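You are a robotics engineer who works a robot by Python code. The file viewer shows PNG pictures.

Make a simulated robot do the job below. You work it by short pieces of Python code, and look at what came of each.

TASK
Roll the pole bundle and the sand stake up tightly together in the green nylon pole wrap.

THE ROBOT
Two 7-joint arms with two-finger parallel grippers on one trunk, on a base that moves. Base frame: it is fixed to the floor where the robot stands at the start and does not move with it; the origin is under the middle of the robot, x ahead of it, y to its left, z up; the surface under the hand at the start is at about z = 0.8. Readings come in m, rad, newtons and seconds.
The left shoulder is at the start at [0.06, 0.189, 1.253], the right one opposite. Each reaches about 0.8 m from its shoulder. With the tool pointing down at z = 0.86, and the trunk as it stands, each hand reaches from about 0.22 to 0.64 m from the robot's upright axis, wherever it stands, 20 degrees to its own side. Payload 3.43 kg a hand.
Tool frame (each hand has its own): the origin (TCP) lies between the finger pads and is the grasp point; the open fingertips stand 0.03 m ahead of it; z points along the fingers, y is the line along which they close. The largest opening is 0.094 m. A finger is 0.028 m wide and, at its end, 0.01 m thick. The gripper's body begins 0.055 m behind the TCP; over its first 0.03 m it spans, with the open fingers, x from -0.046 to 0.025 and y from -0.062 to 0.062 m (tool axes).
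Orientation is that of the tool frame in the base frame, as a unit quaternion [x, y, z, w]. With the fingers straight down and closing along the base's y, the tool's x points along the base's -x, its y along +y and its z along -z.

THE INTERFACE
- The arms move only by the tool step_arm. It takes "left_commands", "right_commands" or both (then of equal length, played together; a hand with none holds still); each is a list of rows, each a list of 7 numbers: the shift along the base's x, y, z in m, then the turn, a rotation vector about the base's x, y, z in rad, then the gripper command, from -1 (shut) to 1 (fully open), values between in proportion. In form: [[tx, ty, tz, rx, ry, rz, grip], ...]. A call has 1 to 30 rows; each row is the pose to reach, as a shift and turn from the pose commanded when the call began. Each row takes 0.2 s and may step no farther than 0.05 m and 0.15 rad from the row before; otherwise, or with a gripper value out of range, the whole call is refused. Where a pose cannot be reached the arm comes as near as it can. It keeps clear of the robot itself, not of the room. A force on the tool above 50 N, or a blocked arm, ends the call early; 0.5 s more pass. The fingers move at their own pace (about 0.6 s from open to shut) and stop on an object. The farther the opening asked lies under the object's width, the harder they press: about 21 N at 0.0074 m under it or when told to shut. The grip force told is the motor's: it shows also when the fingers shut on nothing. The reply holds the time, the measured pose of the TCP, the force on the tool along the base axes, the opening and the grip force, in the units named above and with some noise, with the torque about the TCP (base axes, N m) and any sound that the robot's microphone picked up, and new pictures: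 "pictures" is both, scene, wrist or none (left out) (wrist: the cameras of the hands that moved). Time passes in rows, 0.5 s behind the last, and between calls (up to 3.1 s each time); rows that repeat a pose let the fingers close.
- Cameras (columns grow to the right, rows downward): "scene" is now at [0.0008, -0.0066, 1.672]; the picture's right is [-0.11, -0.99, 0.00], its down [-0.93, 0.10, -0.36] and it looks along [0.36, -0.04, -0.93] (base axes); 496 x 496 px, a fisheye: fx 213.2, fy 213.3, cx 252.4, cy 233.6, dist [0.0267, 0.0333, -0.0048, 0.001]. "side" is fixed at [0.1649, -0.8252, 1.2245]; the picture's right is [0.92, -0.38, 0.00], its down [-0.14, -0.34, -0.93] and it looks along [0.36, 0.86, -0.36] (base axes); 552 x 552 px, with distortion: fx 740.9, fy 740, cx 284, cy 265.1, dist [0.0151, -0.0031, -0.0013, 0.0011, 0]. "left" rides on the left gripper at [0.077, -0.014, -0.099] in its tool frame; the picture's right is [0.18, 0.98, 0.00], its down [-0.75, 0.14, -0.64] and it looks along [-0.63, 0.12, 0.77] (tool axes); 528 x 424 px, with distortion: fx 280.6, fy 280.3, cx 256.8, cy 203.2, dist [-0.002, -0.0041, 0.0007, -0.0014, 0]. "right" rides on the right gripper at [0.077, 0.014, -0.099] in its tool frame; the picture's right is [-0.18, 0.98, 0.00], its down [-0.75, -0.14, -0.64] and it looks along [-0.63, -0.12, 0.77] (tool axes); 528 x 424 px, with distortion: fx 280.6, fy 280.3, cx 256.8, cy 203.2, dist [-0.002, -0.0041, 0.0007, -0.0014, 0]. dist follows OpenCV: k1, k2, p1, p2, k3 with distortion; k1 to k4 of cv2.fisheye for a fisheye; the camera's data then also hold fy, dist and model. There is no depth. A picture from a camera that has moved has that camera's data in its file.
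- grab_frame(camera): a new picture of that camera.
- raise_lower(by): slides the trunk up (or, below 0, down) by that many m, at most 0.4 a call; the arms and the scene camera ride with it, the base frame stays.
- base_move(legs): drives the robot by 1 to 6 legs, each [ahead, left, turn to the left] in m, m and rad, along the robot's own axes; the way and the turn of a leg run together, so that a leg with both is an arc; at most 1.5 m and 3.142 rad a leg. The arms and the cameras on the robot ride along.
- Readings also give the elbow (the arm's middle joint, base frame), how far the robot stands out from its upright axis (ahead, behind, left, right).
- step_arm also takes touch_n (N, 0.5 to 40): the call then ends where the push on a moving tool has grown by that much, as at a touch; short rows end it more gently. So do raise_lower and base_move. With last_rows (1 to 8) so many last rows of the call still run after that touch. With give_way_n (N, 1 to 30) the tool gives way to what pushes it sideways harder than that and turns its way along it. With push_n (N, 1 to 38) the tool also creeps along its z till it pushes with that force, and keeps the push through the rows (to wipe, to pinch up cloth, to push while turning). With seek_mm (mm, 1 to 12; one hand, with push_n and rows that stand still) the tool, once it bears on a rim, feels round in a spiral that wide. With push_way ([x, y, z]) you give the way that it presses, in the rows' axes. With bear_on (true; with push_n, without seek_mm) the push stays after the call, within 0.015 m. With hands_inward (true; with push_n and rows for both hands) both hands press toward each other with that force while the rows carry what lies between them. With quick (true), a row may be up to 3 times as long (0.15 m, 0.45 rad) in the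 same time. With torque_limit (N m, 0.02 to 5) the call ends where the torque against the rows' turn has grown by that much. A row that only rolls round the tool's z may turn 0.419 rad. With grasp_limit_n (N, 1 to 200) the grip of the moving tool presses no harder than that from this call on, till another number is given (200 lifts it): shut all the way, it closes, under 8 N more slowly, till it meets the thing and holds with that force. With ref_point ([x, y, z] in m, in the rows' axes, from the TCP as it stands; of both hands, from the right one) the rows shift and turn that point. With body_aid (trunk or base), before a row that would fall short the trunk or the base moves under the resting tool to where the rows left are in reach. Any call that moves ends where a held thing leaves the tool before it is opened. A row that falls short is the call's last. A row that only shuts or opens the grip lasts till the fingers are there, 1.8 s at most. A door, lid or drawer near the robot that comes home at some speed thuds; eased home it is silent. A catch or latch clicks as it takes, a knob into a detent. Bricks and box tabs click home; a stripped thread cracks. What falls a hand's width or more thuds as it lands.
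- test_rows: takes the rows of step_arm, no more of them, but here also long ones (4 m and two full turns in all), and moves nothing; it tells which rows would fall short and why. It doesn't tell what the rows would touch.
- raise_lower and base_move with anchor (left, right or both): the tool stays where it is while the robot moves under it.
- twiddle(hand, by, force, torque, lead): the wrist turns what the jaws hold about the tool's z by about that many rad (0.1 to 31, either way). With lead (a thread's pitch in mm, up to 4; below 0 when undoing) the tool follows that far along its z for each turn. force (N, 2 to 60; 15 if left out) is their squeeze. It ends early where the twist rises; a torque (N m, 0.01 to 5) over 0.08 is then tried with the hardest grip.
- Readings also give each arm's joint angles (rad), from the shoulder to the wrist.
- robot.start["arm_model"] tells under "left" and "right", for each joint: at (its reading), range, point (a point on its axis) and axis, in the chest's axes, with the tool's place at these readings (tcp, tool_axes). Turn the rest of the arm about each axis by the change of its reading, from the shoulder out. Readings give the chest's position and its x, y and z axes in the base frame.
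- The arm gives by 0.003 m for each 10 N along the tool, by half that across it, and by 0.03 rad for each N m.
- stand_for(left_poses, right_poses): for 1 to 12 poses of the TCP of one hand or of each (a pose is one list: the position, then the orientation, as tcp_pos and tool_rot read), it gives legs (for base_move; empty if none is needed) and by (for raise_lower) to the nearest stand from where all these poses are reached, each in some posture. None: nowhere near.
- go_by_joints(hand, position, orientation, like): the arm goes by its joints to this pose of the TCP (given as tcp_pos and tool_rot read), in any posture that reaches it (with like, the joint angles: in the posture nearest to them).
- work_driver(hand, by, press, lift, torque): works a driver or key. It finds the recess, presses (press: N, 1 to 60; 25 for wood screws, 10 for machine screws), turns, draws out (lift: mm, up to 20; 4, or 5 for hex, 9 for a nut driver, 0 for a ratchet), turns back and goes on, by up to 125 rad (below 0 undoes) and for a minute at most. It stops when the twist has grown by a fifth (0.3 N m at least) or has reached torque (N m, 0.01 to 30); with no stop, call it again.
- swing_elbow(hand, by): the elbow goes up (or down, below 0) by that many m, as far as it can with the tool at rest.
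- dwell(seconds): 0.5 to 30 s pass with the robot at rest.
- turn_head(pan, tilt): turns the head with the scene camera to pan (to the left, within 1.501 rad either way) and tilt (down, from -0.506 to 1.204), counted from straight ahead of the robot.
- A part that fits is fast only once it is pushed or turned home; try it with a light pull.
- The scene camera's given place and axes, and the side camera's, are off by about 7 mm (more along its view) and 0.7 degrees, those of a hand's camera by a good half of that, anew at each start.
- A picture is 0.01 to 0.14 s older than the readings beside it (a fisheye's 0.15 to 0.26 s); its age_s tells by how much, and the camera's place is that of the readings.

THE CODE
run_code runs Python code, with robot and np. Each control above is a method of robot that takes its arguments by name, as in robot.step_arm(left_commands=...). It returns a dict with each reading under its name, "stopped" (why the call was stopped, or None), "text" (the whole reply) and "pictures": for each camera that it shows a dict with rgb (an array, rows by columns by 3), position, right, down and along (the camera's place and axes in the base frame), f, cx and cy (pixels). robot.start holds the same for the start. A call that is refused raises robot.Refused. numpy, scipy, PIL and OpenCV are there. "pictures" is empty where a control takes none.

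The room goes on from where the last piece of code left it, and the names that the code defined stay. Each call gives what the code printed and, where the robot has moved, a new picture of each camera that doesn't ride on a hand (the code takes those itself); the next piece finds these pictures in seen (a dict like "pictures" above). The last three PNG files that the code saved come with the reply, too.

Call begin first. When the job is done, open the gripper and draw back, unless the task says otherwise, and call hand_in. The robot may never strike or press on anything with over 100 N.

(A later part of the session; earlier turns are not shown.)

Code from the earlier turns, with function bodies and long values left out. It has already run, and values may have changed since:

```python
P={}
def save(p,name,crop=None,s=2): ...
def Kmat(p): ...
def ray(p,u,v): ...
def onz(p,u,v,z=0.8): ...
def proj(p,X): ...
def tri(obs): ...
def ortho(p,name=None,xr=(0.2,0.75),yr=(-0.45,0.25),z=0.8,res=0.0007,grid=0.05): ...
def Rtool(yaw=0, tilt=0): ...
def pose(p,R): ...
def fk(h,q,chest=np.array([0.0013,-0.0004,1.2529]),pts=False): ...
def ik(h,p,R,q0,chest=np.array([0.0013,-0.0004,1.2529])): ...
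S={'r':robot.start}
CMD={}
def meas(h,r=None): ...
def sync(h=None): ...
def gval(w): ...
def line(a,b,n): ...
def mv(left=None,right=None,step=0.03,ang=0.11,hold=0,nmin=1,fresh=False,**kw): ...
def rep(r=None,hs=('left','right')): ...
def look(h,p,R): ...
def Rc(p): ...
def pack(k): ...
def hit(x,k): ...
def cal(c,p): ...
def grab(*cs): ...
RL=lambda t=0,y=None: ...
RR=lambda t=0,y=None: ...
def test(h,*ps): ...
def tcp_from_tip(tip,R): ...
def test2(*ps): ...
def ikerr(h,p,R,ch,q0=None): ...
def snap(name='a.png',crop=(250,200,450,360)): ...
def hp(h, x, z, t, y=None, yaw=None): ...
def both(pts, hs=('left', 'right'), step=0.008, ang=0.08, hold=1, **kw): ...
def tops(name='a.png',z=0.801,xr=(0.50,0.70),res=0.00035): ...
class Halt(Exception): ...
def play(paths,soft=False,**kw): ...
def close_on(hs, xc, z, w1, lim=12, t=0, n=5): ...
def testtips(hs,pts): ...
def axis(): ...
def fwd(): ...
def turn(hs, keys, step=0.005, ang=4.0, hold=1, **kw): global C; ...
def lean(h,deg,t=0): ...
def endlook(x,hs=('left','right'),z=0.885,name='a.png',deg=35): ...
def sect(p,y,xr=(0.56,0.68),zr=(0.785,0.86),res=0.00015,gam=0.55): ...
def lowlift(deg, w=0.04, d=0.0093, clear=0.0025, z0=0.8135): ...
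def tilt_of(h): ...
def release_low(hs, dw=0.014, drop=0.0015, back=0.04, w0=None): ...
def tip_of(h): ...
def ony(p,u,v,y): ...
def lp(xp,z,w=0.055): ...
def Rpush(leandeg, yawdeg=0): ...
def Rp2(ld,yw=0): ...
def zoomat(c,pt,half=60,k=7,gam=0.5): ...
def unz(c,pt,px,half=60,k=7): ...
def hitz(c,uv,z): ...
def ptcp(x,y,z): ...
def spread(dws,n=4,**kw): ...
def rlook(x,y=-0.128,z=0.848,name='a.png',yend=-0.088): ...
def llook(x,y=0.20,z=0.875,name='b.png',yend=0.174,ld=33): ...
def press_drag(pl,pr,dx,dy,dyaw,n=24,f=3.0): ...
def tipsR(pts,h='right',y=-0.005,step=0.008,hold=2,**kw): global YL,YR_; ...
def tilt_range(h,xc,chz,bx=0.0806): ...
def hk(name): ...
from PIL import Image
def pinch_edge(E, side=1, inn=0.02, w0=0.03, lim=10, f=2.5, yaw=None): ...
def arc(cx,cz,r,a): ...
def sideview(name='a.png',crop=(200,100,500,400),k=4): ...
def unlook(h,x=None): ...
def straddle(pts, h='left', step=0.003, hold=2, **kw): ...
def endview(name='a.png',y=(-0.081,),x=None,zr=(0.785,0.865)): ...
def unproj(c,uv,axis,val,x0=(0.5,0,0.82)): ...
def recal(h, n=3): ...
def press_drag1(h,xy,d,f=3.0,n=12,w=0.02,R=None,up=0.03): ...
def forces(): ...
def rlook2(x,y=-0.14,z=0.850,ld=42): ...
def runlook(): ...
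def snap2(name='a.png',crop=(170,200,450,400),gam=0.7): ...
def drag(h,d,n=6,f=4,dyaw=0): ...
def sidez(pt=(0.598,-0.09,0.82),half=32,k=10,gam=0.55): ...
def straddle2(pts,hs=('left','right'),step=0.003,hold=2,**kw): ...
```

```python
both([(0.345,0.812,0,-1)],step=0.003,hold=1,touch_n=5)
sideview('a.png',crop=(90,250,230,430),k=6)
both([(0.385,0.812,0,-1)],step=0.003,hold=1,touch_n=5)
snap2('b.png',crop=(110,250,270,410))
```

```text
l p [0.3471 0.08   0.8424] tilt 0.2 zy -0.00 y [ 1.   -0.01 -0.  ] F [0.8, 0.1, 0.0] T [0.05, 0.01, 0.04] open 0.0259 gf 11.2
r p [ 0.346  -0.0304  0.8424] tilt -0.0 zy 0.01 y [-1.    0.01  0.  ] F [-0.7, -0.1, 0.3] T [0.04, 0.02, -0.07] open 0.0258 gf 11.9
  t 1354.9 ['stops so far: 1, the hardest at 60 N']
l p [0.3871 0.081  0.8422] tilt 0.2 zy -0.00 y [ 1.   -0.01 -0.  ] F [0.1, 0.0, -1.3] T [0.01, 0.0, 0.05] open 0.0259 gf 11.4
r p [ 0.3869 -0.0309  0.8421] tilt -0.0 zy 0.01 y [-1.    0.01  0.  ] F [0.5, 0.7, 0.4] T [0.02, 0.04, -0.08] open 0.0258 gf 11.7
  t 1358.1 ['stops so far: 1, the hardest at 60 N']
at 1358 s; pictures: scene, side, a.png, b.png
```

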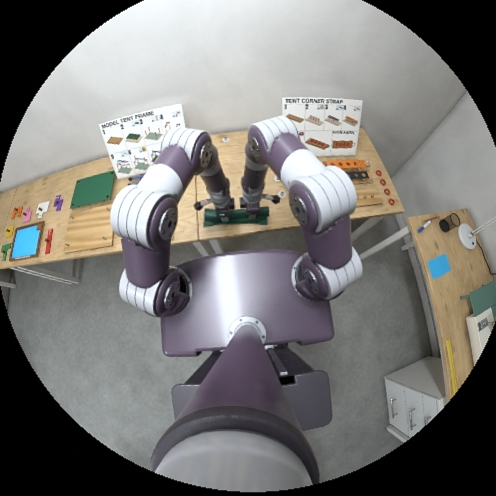

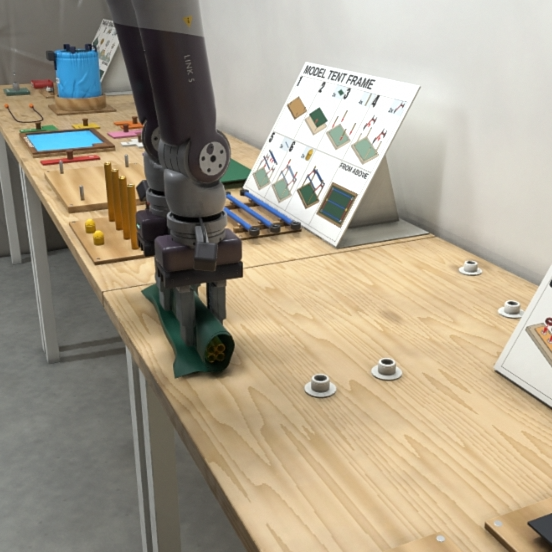

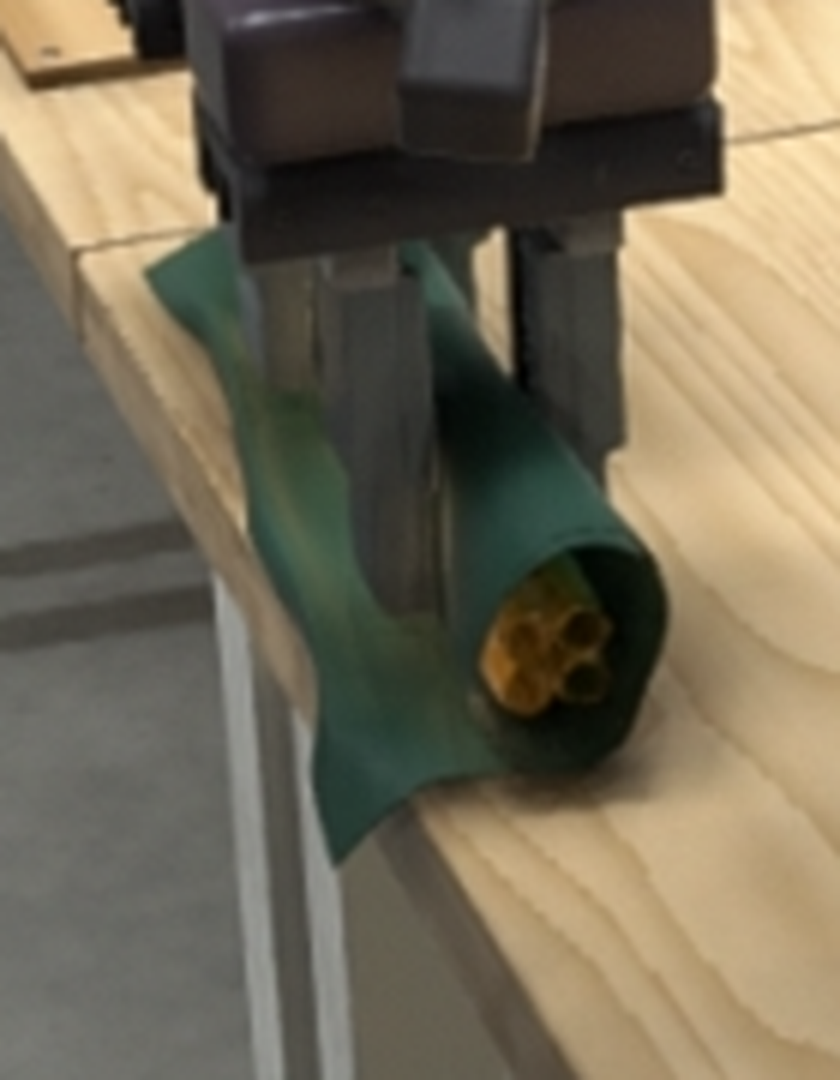

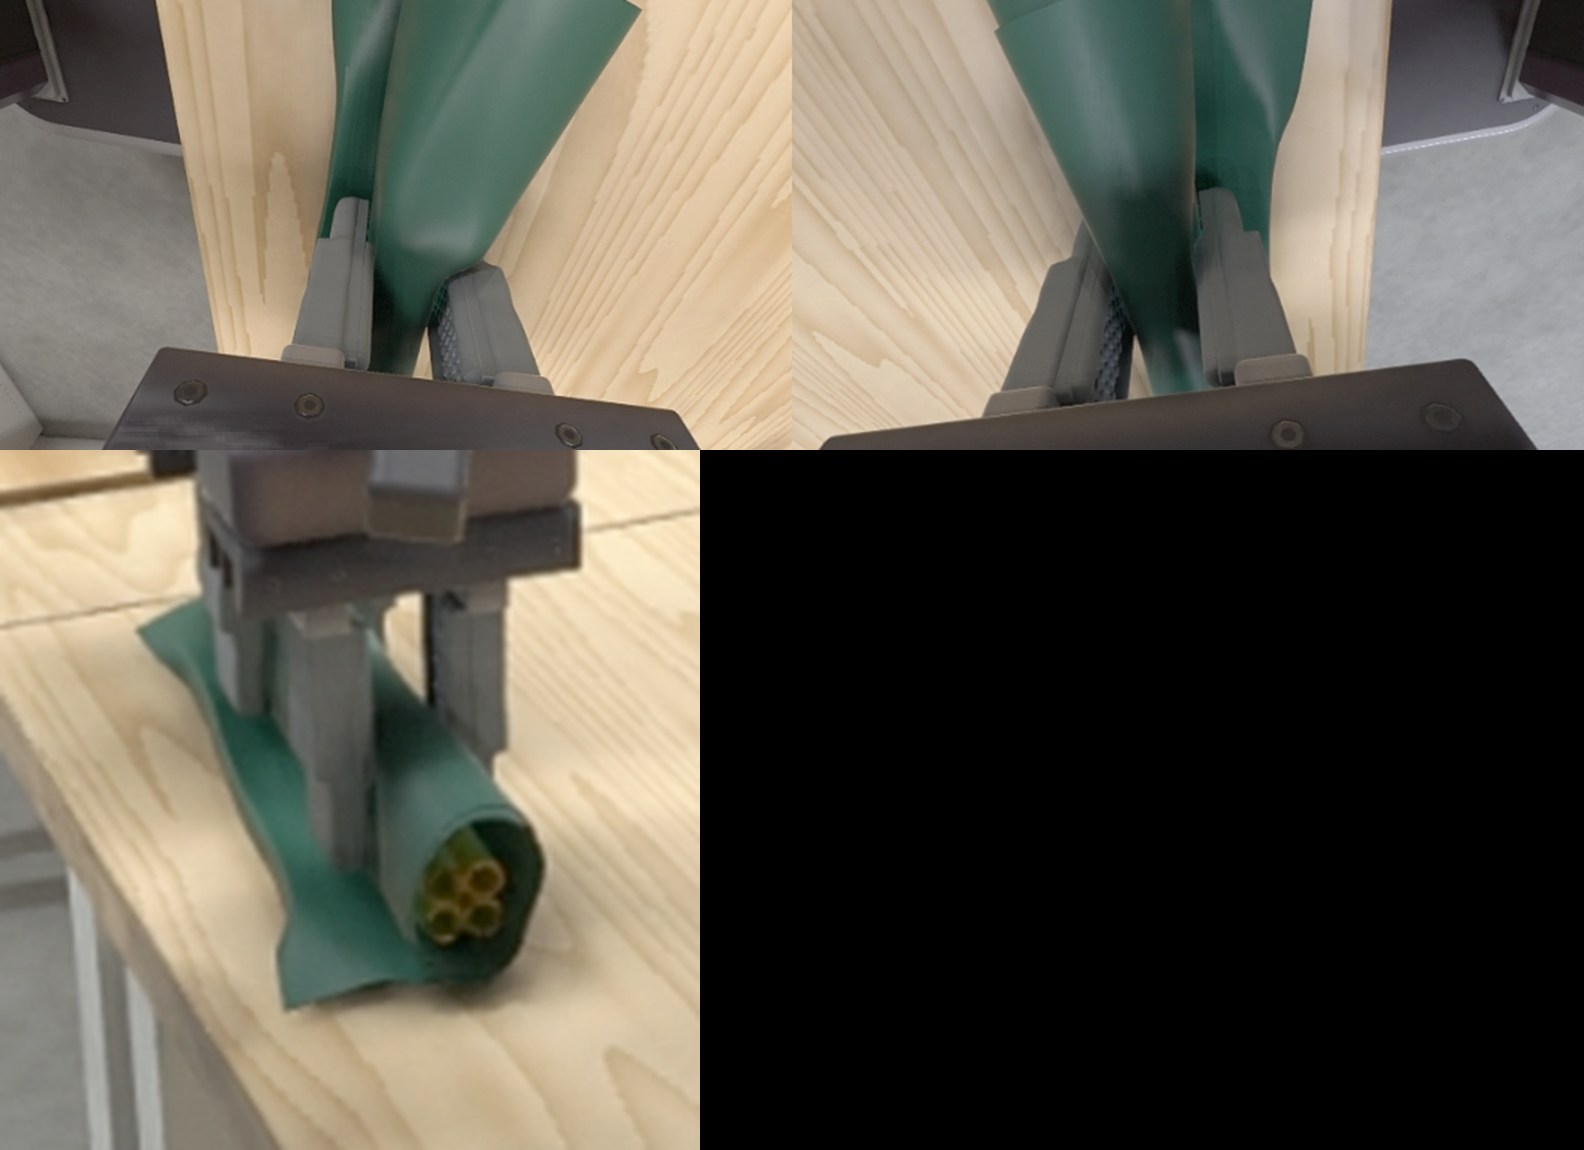

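```python
both([(0.565,0.8115,0,-1)],step=0.007,hold=1)
both([(0.572,0.8075,0,-1)],step=0.0015,hold=2)
forces()
snap2('b.png',crop=(230,220,430,380))
```

```text
l p [0.5664 0.0805 0.842 ] tilt 0.2 zy -0.00 y [ 1.   -0.01 -0.  ] F [0.1, -0.2, -0.7] T [0.0, 0.0, 0.04] open 0.0259 gf 11.5
r p [ 0.5668 -0.0305  0.8423] tilt -0.2 zy 0.01 y [-1.    0.01 -0.  ] F [-0.1, -0.5, -0.2] T [0.06, -0.01, -0.06] open 0.0258 gf 11.9
  t 1364.0 ['stops so far: 1, the hardest at 60 N']
l p [0.5739 0.0816 0.8381] tilt -0.0 zy 0.00 y [ 1.   -0.01  0.  ] F [0.4, -0.7, 1.5] T [0.05, -0.03, 0.07] open 0.026 gf 11.7
r p [ 0.5736 -0.0302  0.8371] tilt -0.1 zy 0.01 y [-1.    0.01 -0.  ] F [0.1, 0.2, 2.0] T [0.02, 0.02, 0.0] open 0.0258 gf 12.2
  t 1366.1 ['stops so far: 1, the hardest at 60 N']
L [0.4, -0.3, -0.1] R [-1.0, 1.1, 1.4] xR 0.5737 open 0.026 0.0258
at 1367 s; pictures: scene, side, b.png
```

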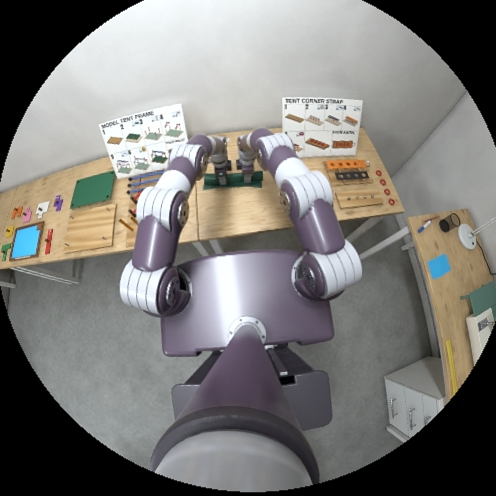

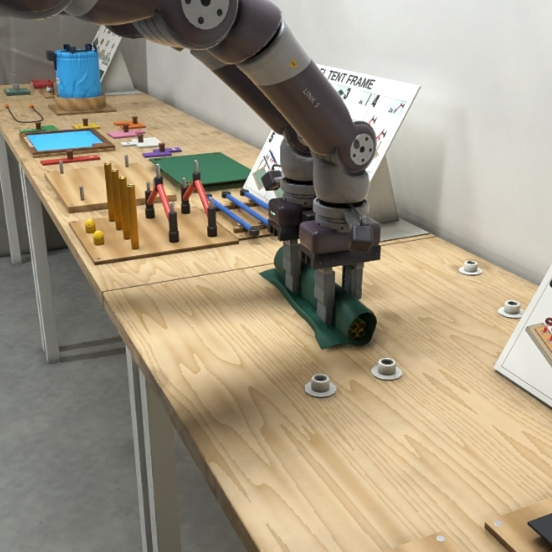

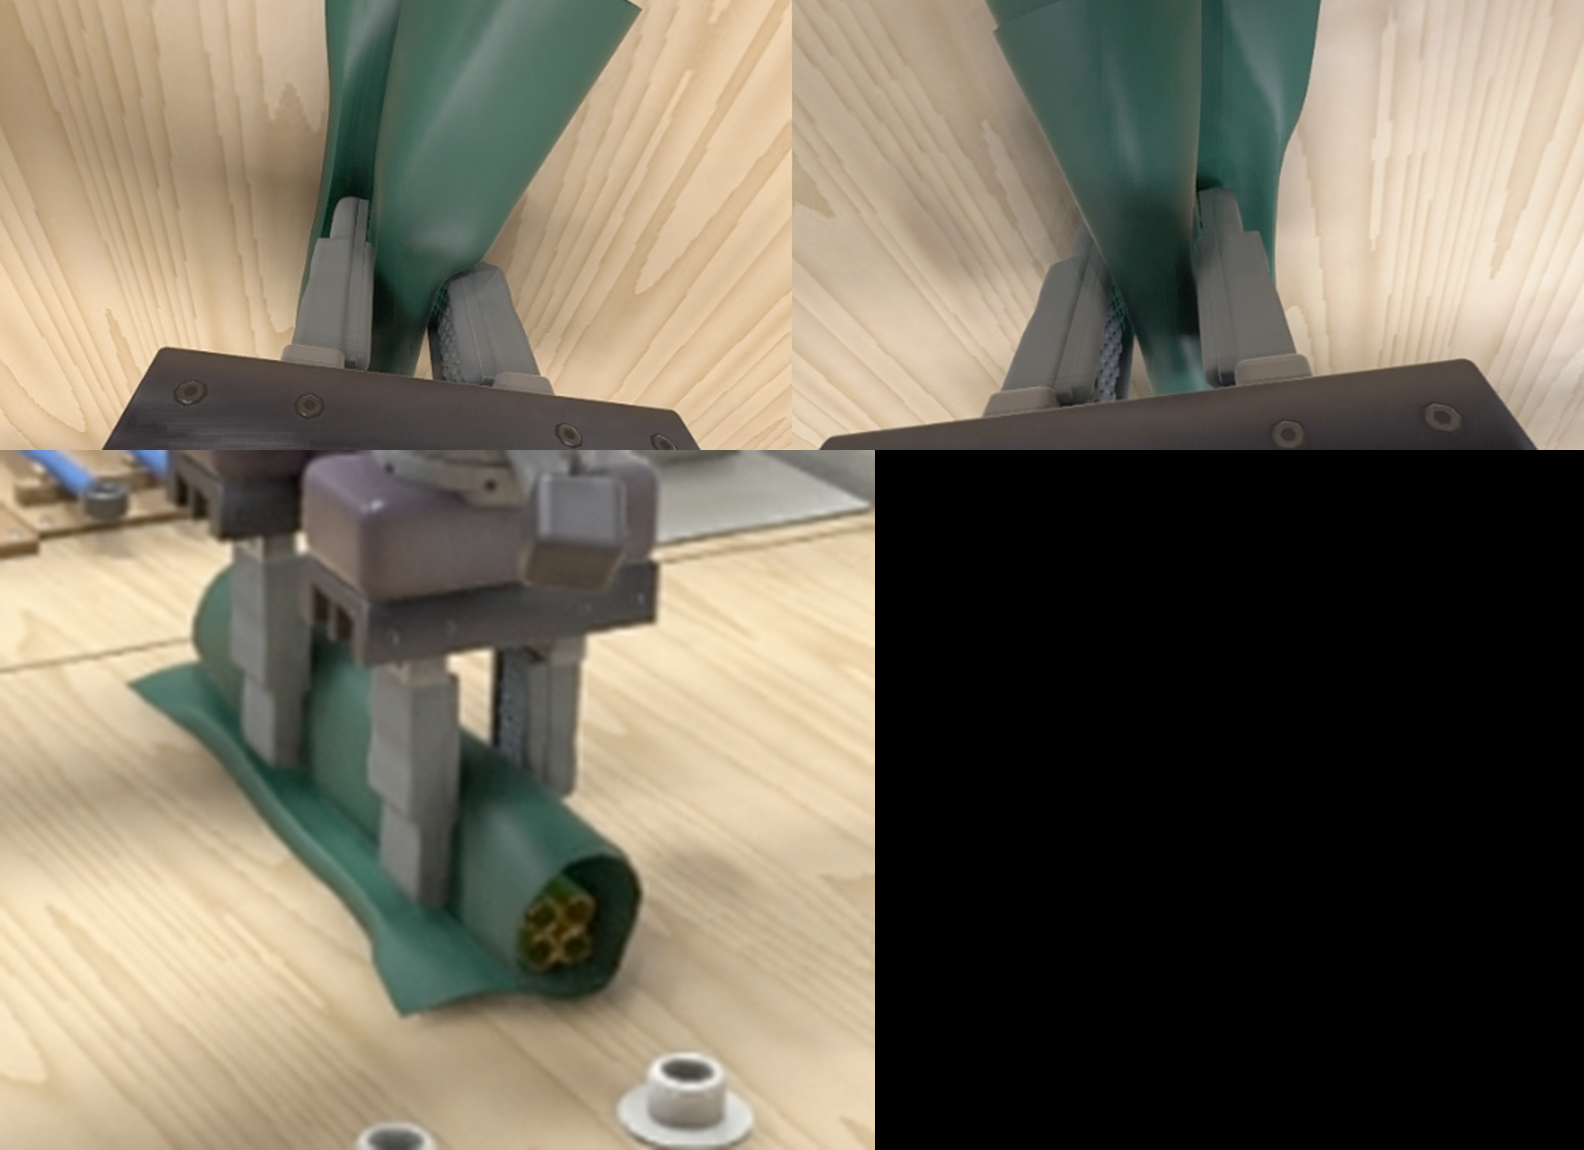

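```python
XC=0.572
straddle2([(-13,13,0.8075),(-15,15,0.8078),(-18,18,0.808),(-22,22,0.809),(-28,30,0.812)],step=0.003,hold=2,verbose=False)
straddle2([(-28,30,0.87)],step=0.007,hold=0,verbose=False)
both([(0.555,0.905,0,1)],step=0.012,hold=2)
grab('left','right'); tops('a.png',z=0.82,xr=(0.50,0.63),res=0.0003)
sideview('b.png',crop=(230,220,430,380),k=6)
```

```text
l p [0.5562 0.0798 0.9362] tilt -0.1 zy -0.00 y [ 1.   -0.01  0.  ] F [0.0, 0.5, -0.6] T [-0.01, -0.04, -0.01] open 0.0941 gf 0.1
r p [ 0.557  -0.0302  0.9351] tilt -0.2 zy 0.01 y [-1.    0.01 -0.  ] F [0.6, -0.1, -1.0] T [0.0, 0.0, -0.03] open 0.0936 gf 0.1
  t 1373.0 ['stops so far: 1, the hardest at 60 N']
at 1373 s; pictures: scene, side, a.png, b.png
```

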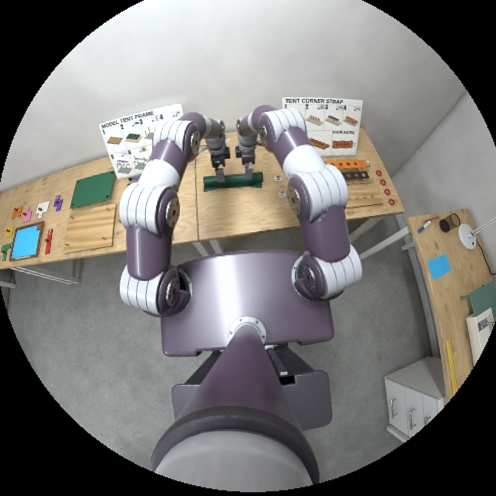

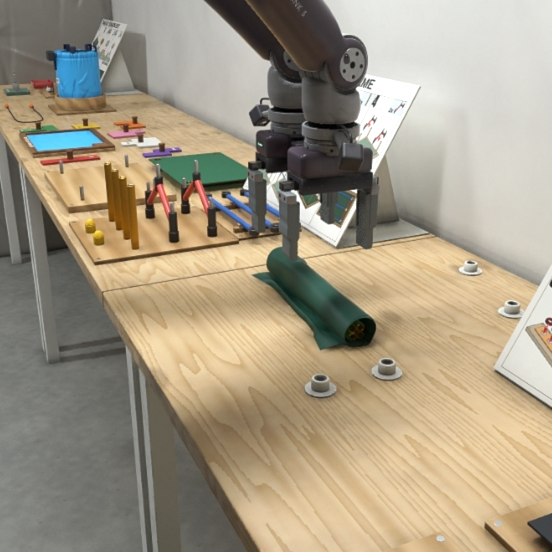

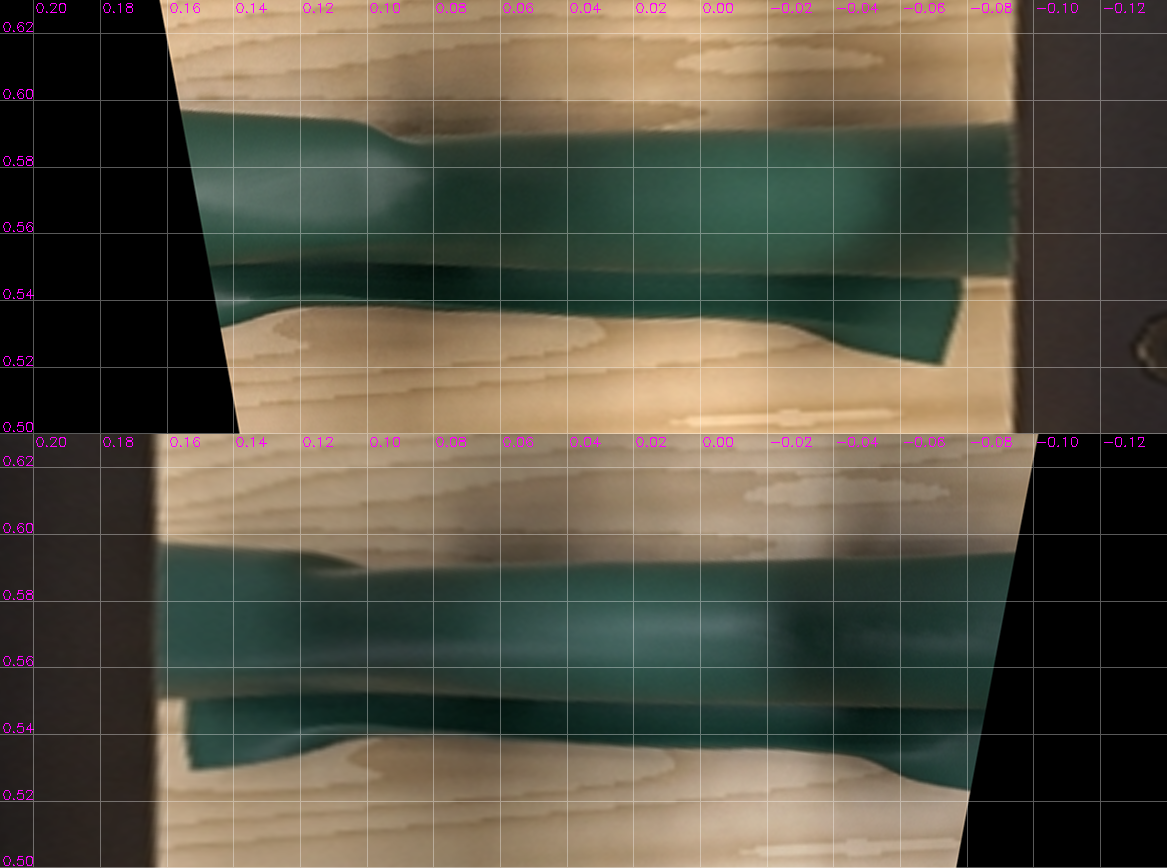

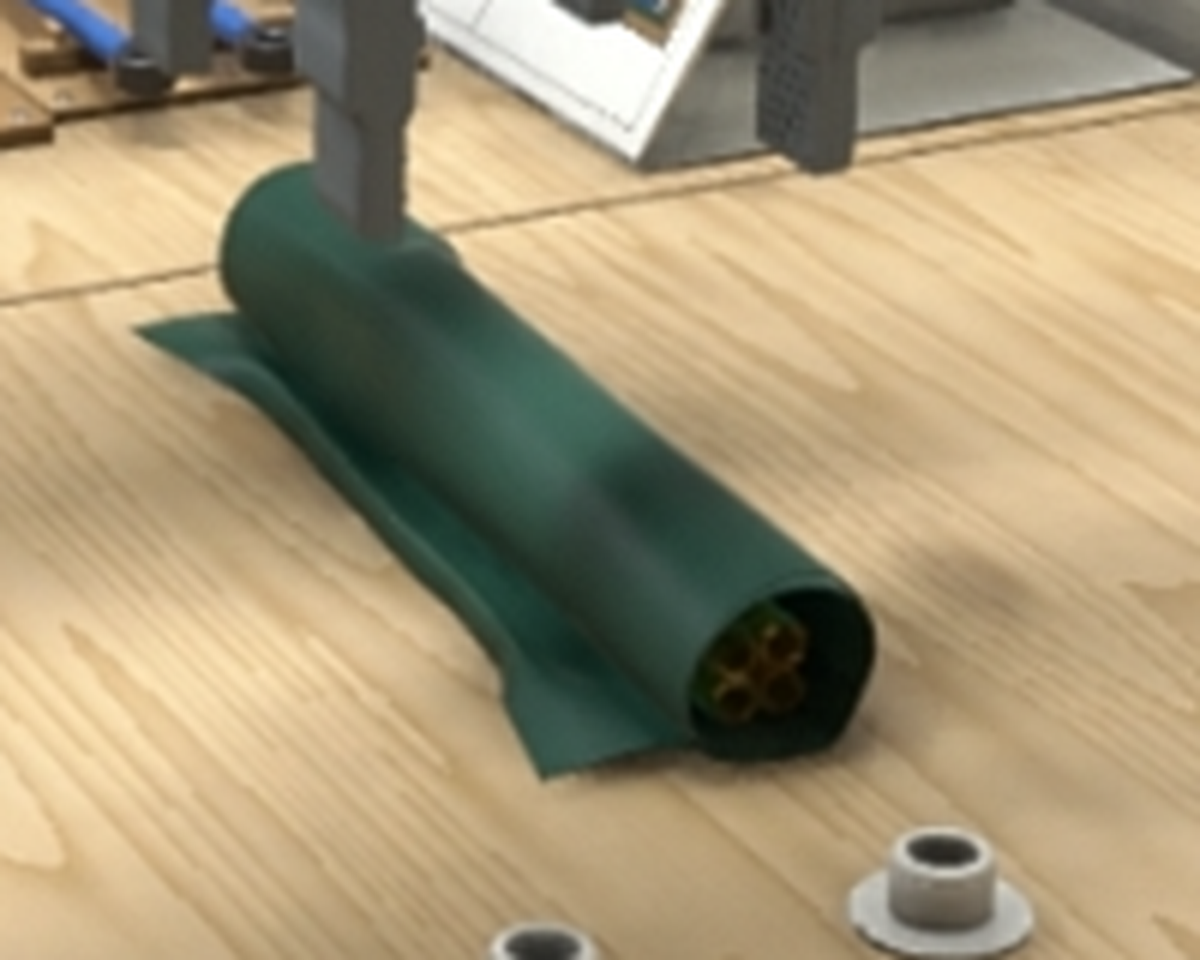

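```python
both([(0.49,0.91,0,1)],step=0.02,hold=1,verbose=False)
r=robot.base_move(legs=[[0.072,0,0]]); S['r']=r; print(r['robot x, y, heading'],r['stopped'])
for h in('left','right'): recal(h,2)
YAW=0
mv(right=([0.58,-0.10,0.92],RR(0,0),1),step=0.015,verbose=False)
rlook2(0.585)
llook(0.59,y=0.205,z=0.88,name='b.png',yend=0.140)
grab('left','right')
def ends(x,name='a.png'):
    grab('left','right')
    kw=dict(xr=(x-0.05,x+0.05),zr=(0.785,0.865),res=0.000125)
    Image.fromarray(np.vstack([np.hstack([sect(P['right'],-0.101,**kw),sect(P['left'],0.167,**kw)]),np.hstack([np.pad(zoomat('right',[x,-0.081,0.82],half=65,k=6),((0,0),(10,10),(0,0))),np.pad(zoomat('left',[x,0.14,0.82],half=65,k=6),((0,0),(10,10),(0,0)))])[:,:1600]])[:, :1600]).save(name)
try: ends(0.565)
except Exception as e: print(e)
```

```text
[0.0707, 0.0345, 0.0] None
left bookkeeping off by [0.071  0.0022 0.0006] [-0.08 -0.08  0.18]
right bookkeeping off by [ 0.0722 -0.0008 -0.0007] [ 0.4  -0.08  0.1 ]
all the input array dimensions except for the concatenation axis must match exactly, but along dimension 1, the array at index 0 has size 1602 and the array at index 1 has size 1600
at 1392 s; pictures: scene, side, b.png
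```

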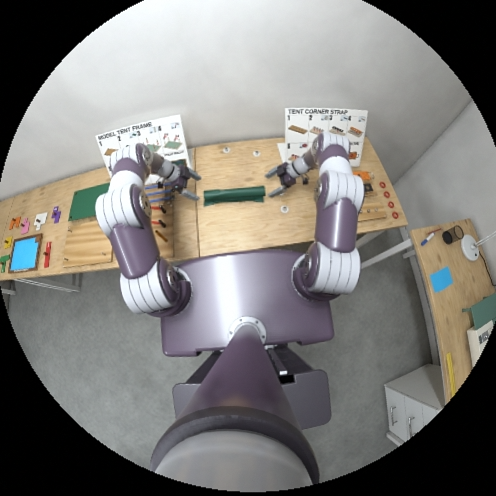

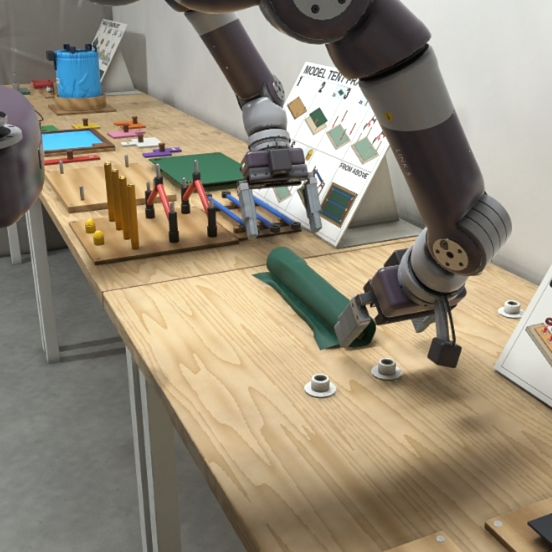

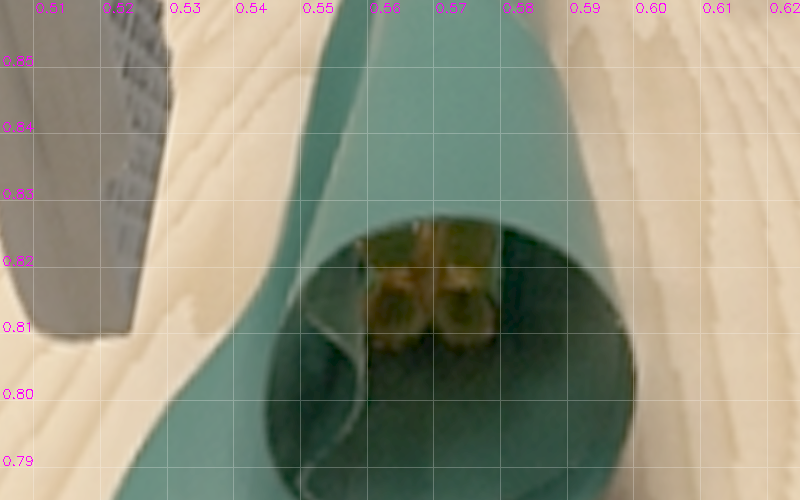

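```python
def ends(x,name='a.png',yr=-0.101,yl=0.170):
    grab('left','right')
    kw=dict(xr=(x-0.05,x+0.05),zr=(0.785,0.865),res=0.000125)
    im=Image.new('RGB',(1600,1420))
    for q,xy in((sect(P['right'],yr,**kw),(0,0)),(sect(P['left'],yl,**kw),(800,0)),(zoomat('right',[x,-0.081,0.82],half=65,k=6),(0,640)),(zoomat('left',[x,0.14,0.82],half=65,k=6),(800,640))): im.paste(Image.fromarray(q),xy)
    im.save(name)
ends(0.565)
```

```text
at 1392 s; pictures: a.png
```

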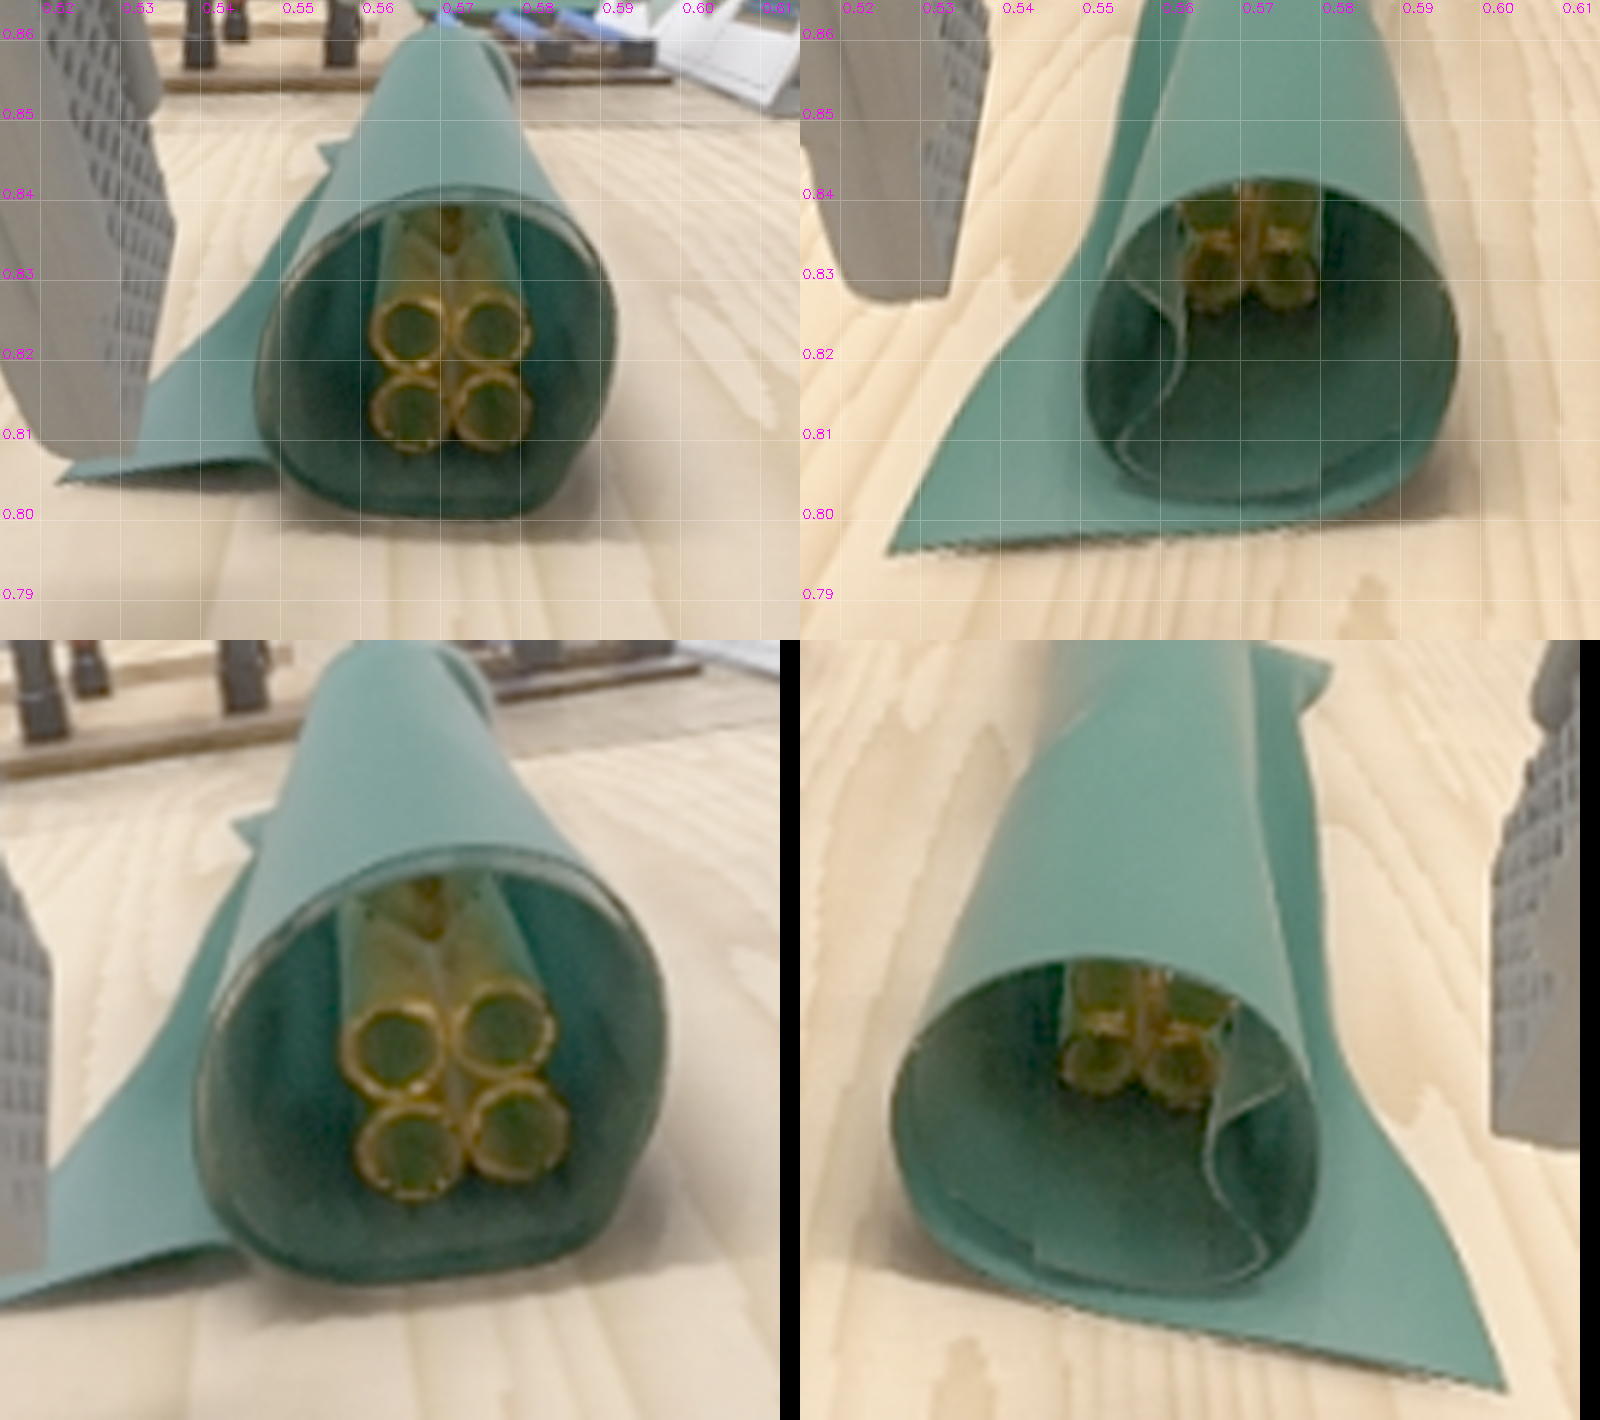

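```python
unlook('left')
p,R=CMD['right']; mv(right=([0.565,-0.142,0.851],R,1),step=0.008,verbose=False)
XC=0.5708; YAW=0.3; YL=0.033
straddle([(-28,28,0.885)],step=0.015,hold=1,verbose=False)
straddle([(-28,28,0.85)],step=0.01,hold=2,verbose=False)
recal('left',3)
straddle([(-28,28,0.815)],step=0.005,hold=2)
testtips(('left',),[(0.568,0.815,-15),(0.565,0.816,-30),(0.561,0.817,-42),(0.558,0.819,-52),(0.53,0.824,-52),(0.50,0.85,-52)])
close_on(('left',),XC,0.815,0.029,lim=9,n=7)
endview('a.png',x=0.56)
```

```text
left bookkeeping off by [ 0.0015 -0.0012 -0.0005] [-0.16  0.32 -0.06]
l p [0.5683 0.0332 0.8458] tilt -0.1 zy 0.01 y [1. 0. 0.] F [0.2, -0.5, -0.1] T [0.0, 0.02, 0.01] open 0.0558 gf 0.0
  t 1404.7 ['stops so far: 1, the hardest at 60 N']
every row is in reach
l p [0.5688 0.0337 0.8461] tilt -0.1 zy 0.01 y [1.   0.01 0.  ] F [-0.2, -1.0, 2.4] T [-0.03, 0.01, -0.01] open 0.0258 gf 7.9
  t 1417.5 ['stops so far: 1, the hardest at 60 N']
at 1418 s; pictures: scene, side, a.png
```

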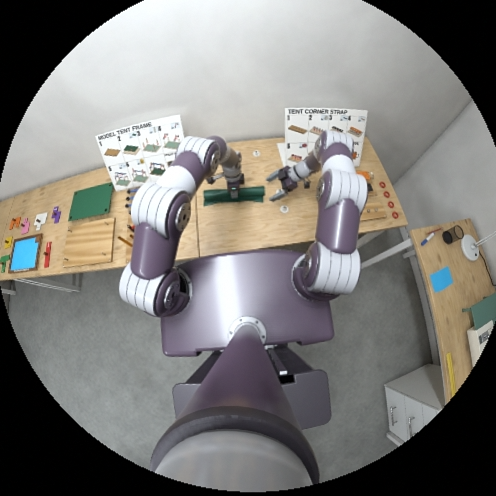

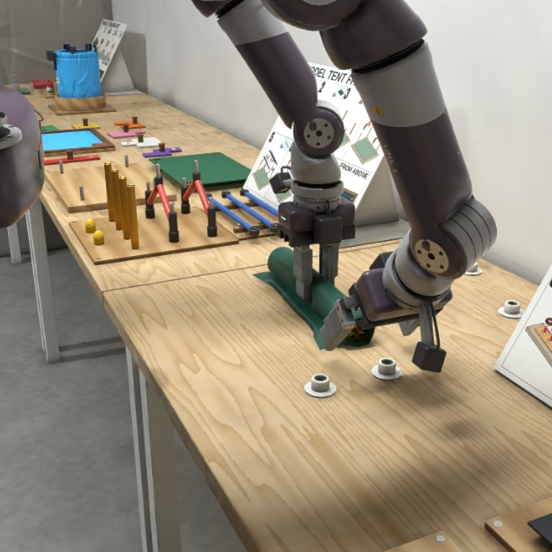

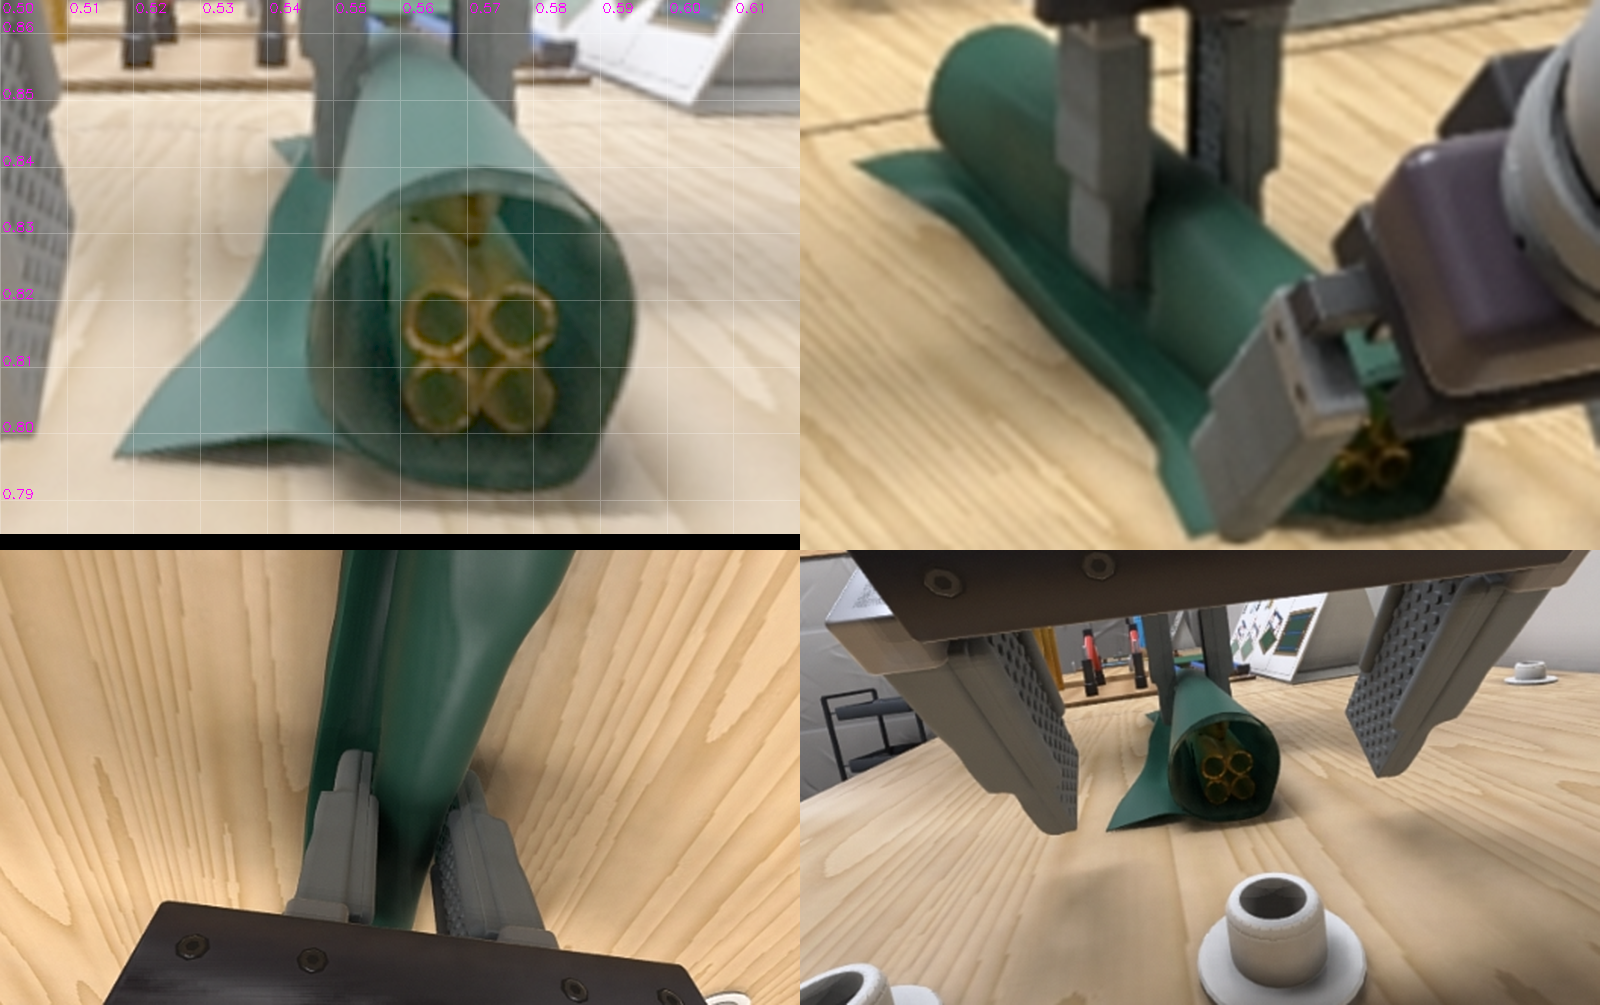

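```python
C=np.array([0.5708-0.00575,0.033,0.8064])
turn(('left',),[(-35,-0.0049,0.0005)],ang=0.8,hold=2)
endview('a.png',x=0.55)
```

```text
l p [0.543  0.0334 0.8428] tilt -35.4 zy 0.01 y [0.81 0.01 0.58] F [0.5, 0.1, 3.3] T [0.02, -0.04, 0.02] open 0.0257 gf 8.9
  t 1427.2 ['stops so far: 1, the hardest at 60 N']
at 1427 s; pictures: scene, side, a.png
```

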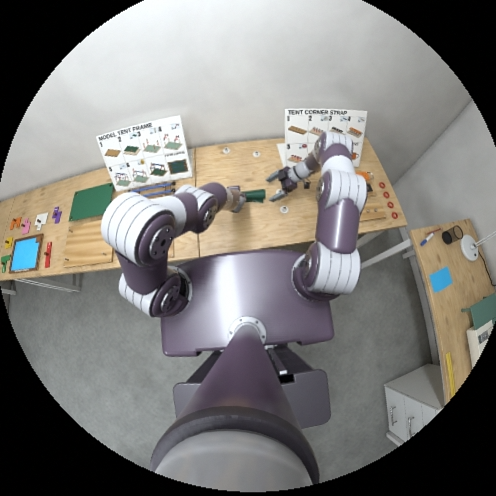

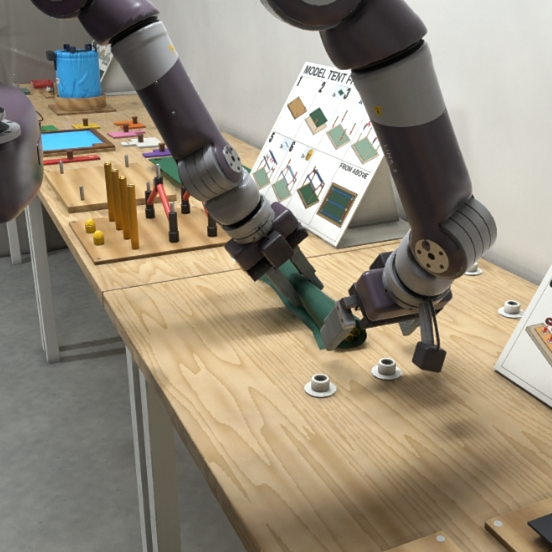

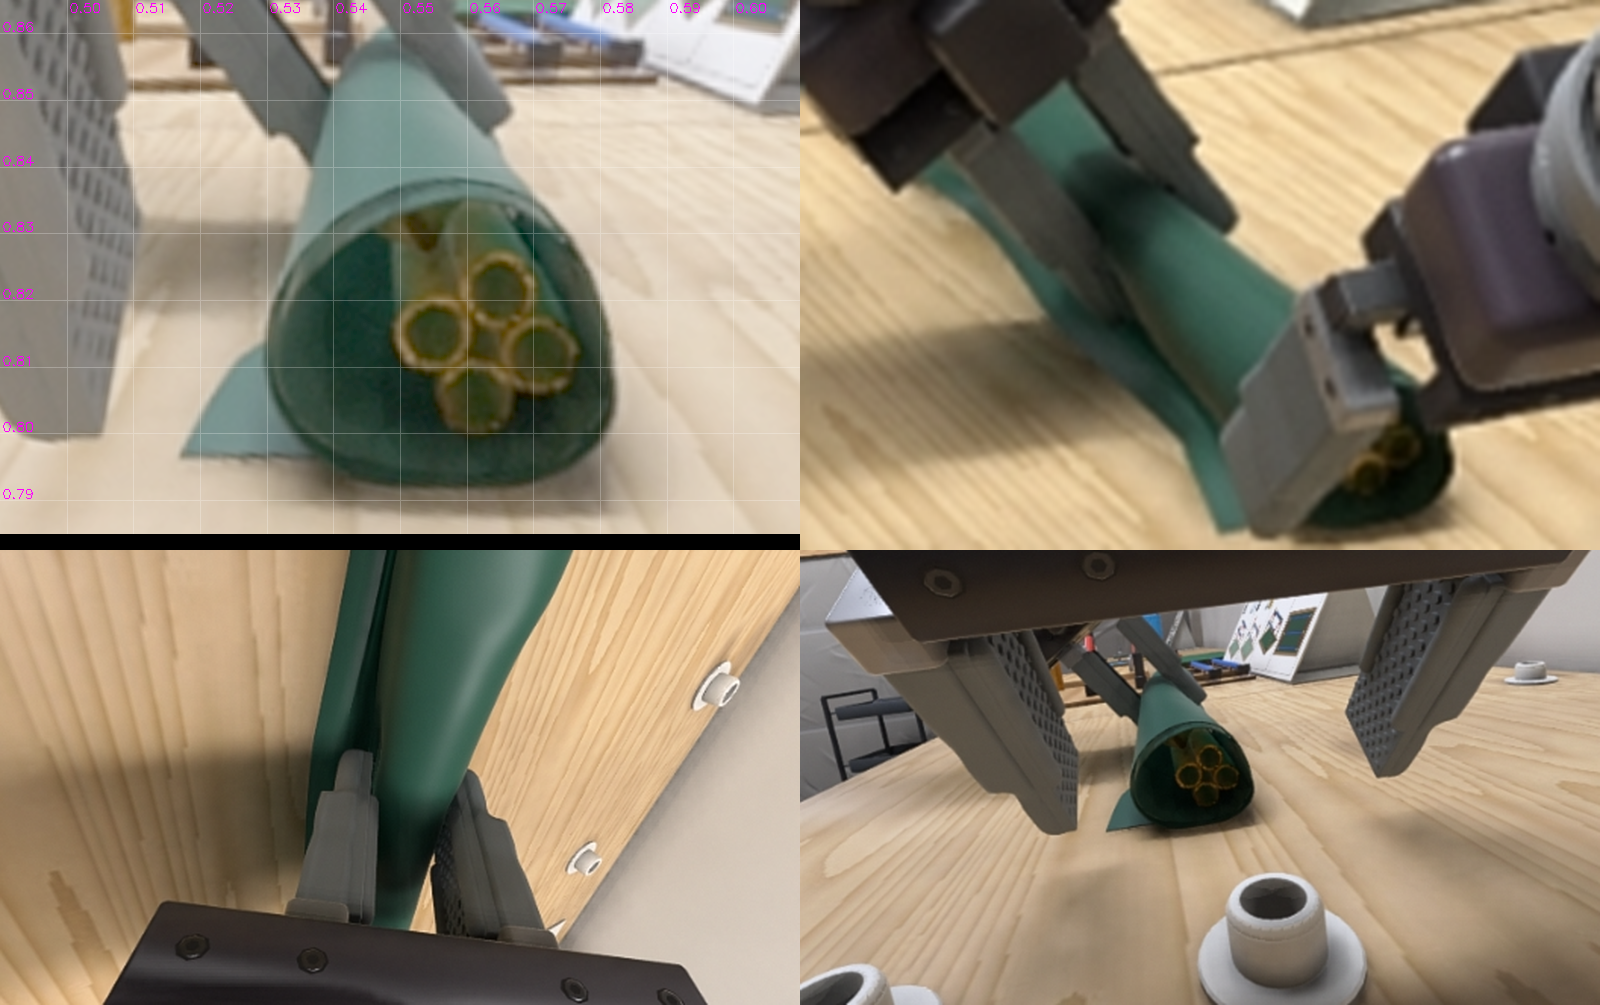

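```python
turn(('left',),[(-6,-0.0008,0.0008),(-18,-0.0022,0.0042)],ang=0.8,hold=2)
endview('a.png',x=0.55)
p,R=meas('left'); 
for s in(1,-1): print((p+R.apply([0,s*0.023,0.03])).round(4))
```

```text
l p [0.5301 0.0345 0.8387] tilt -53.2 zy 0.00 y [0.6  0.01 0.8 ] F [-0.2, -0.3, -0.5] T [0.01, 0.0, 0.03] open 0.0256 gf 8.2
  t 1432.2 ['stops so far: 1, the hardest at 60 N']
[0.5679 0.0348 0.8391]
[0.5403 0.0345 0.8023]
at 1432 s; pictures: scene, side, a.png
```

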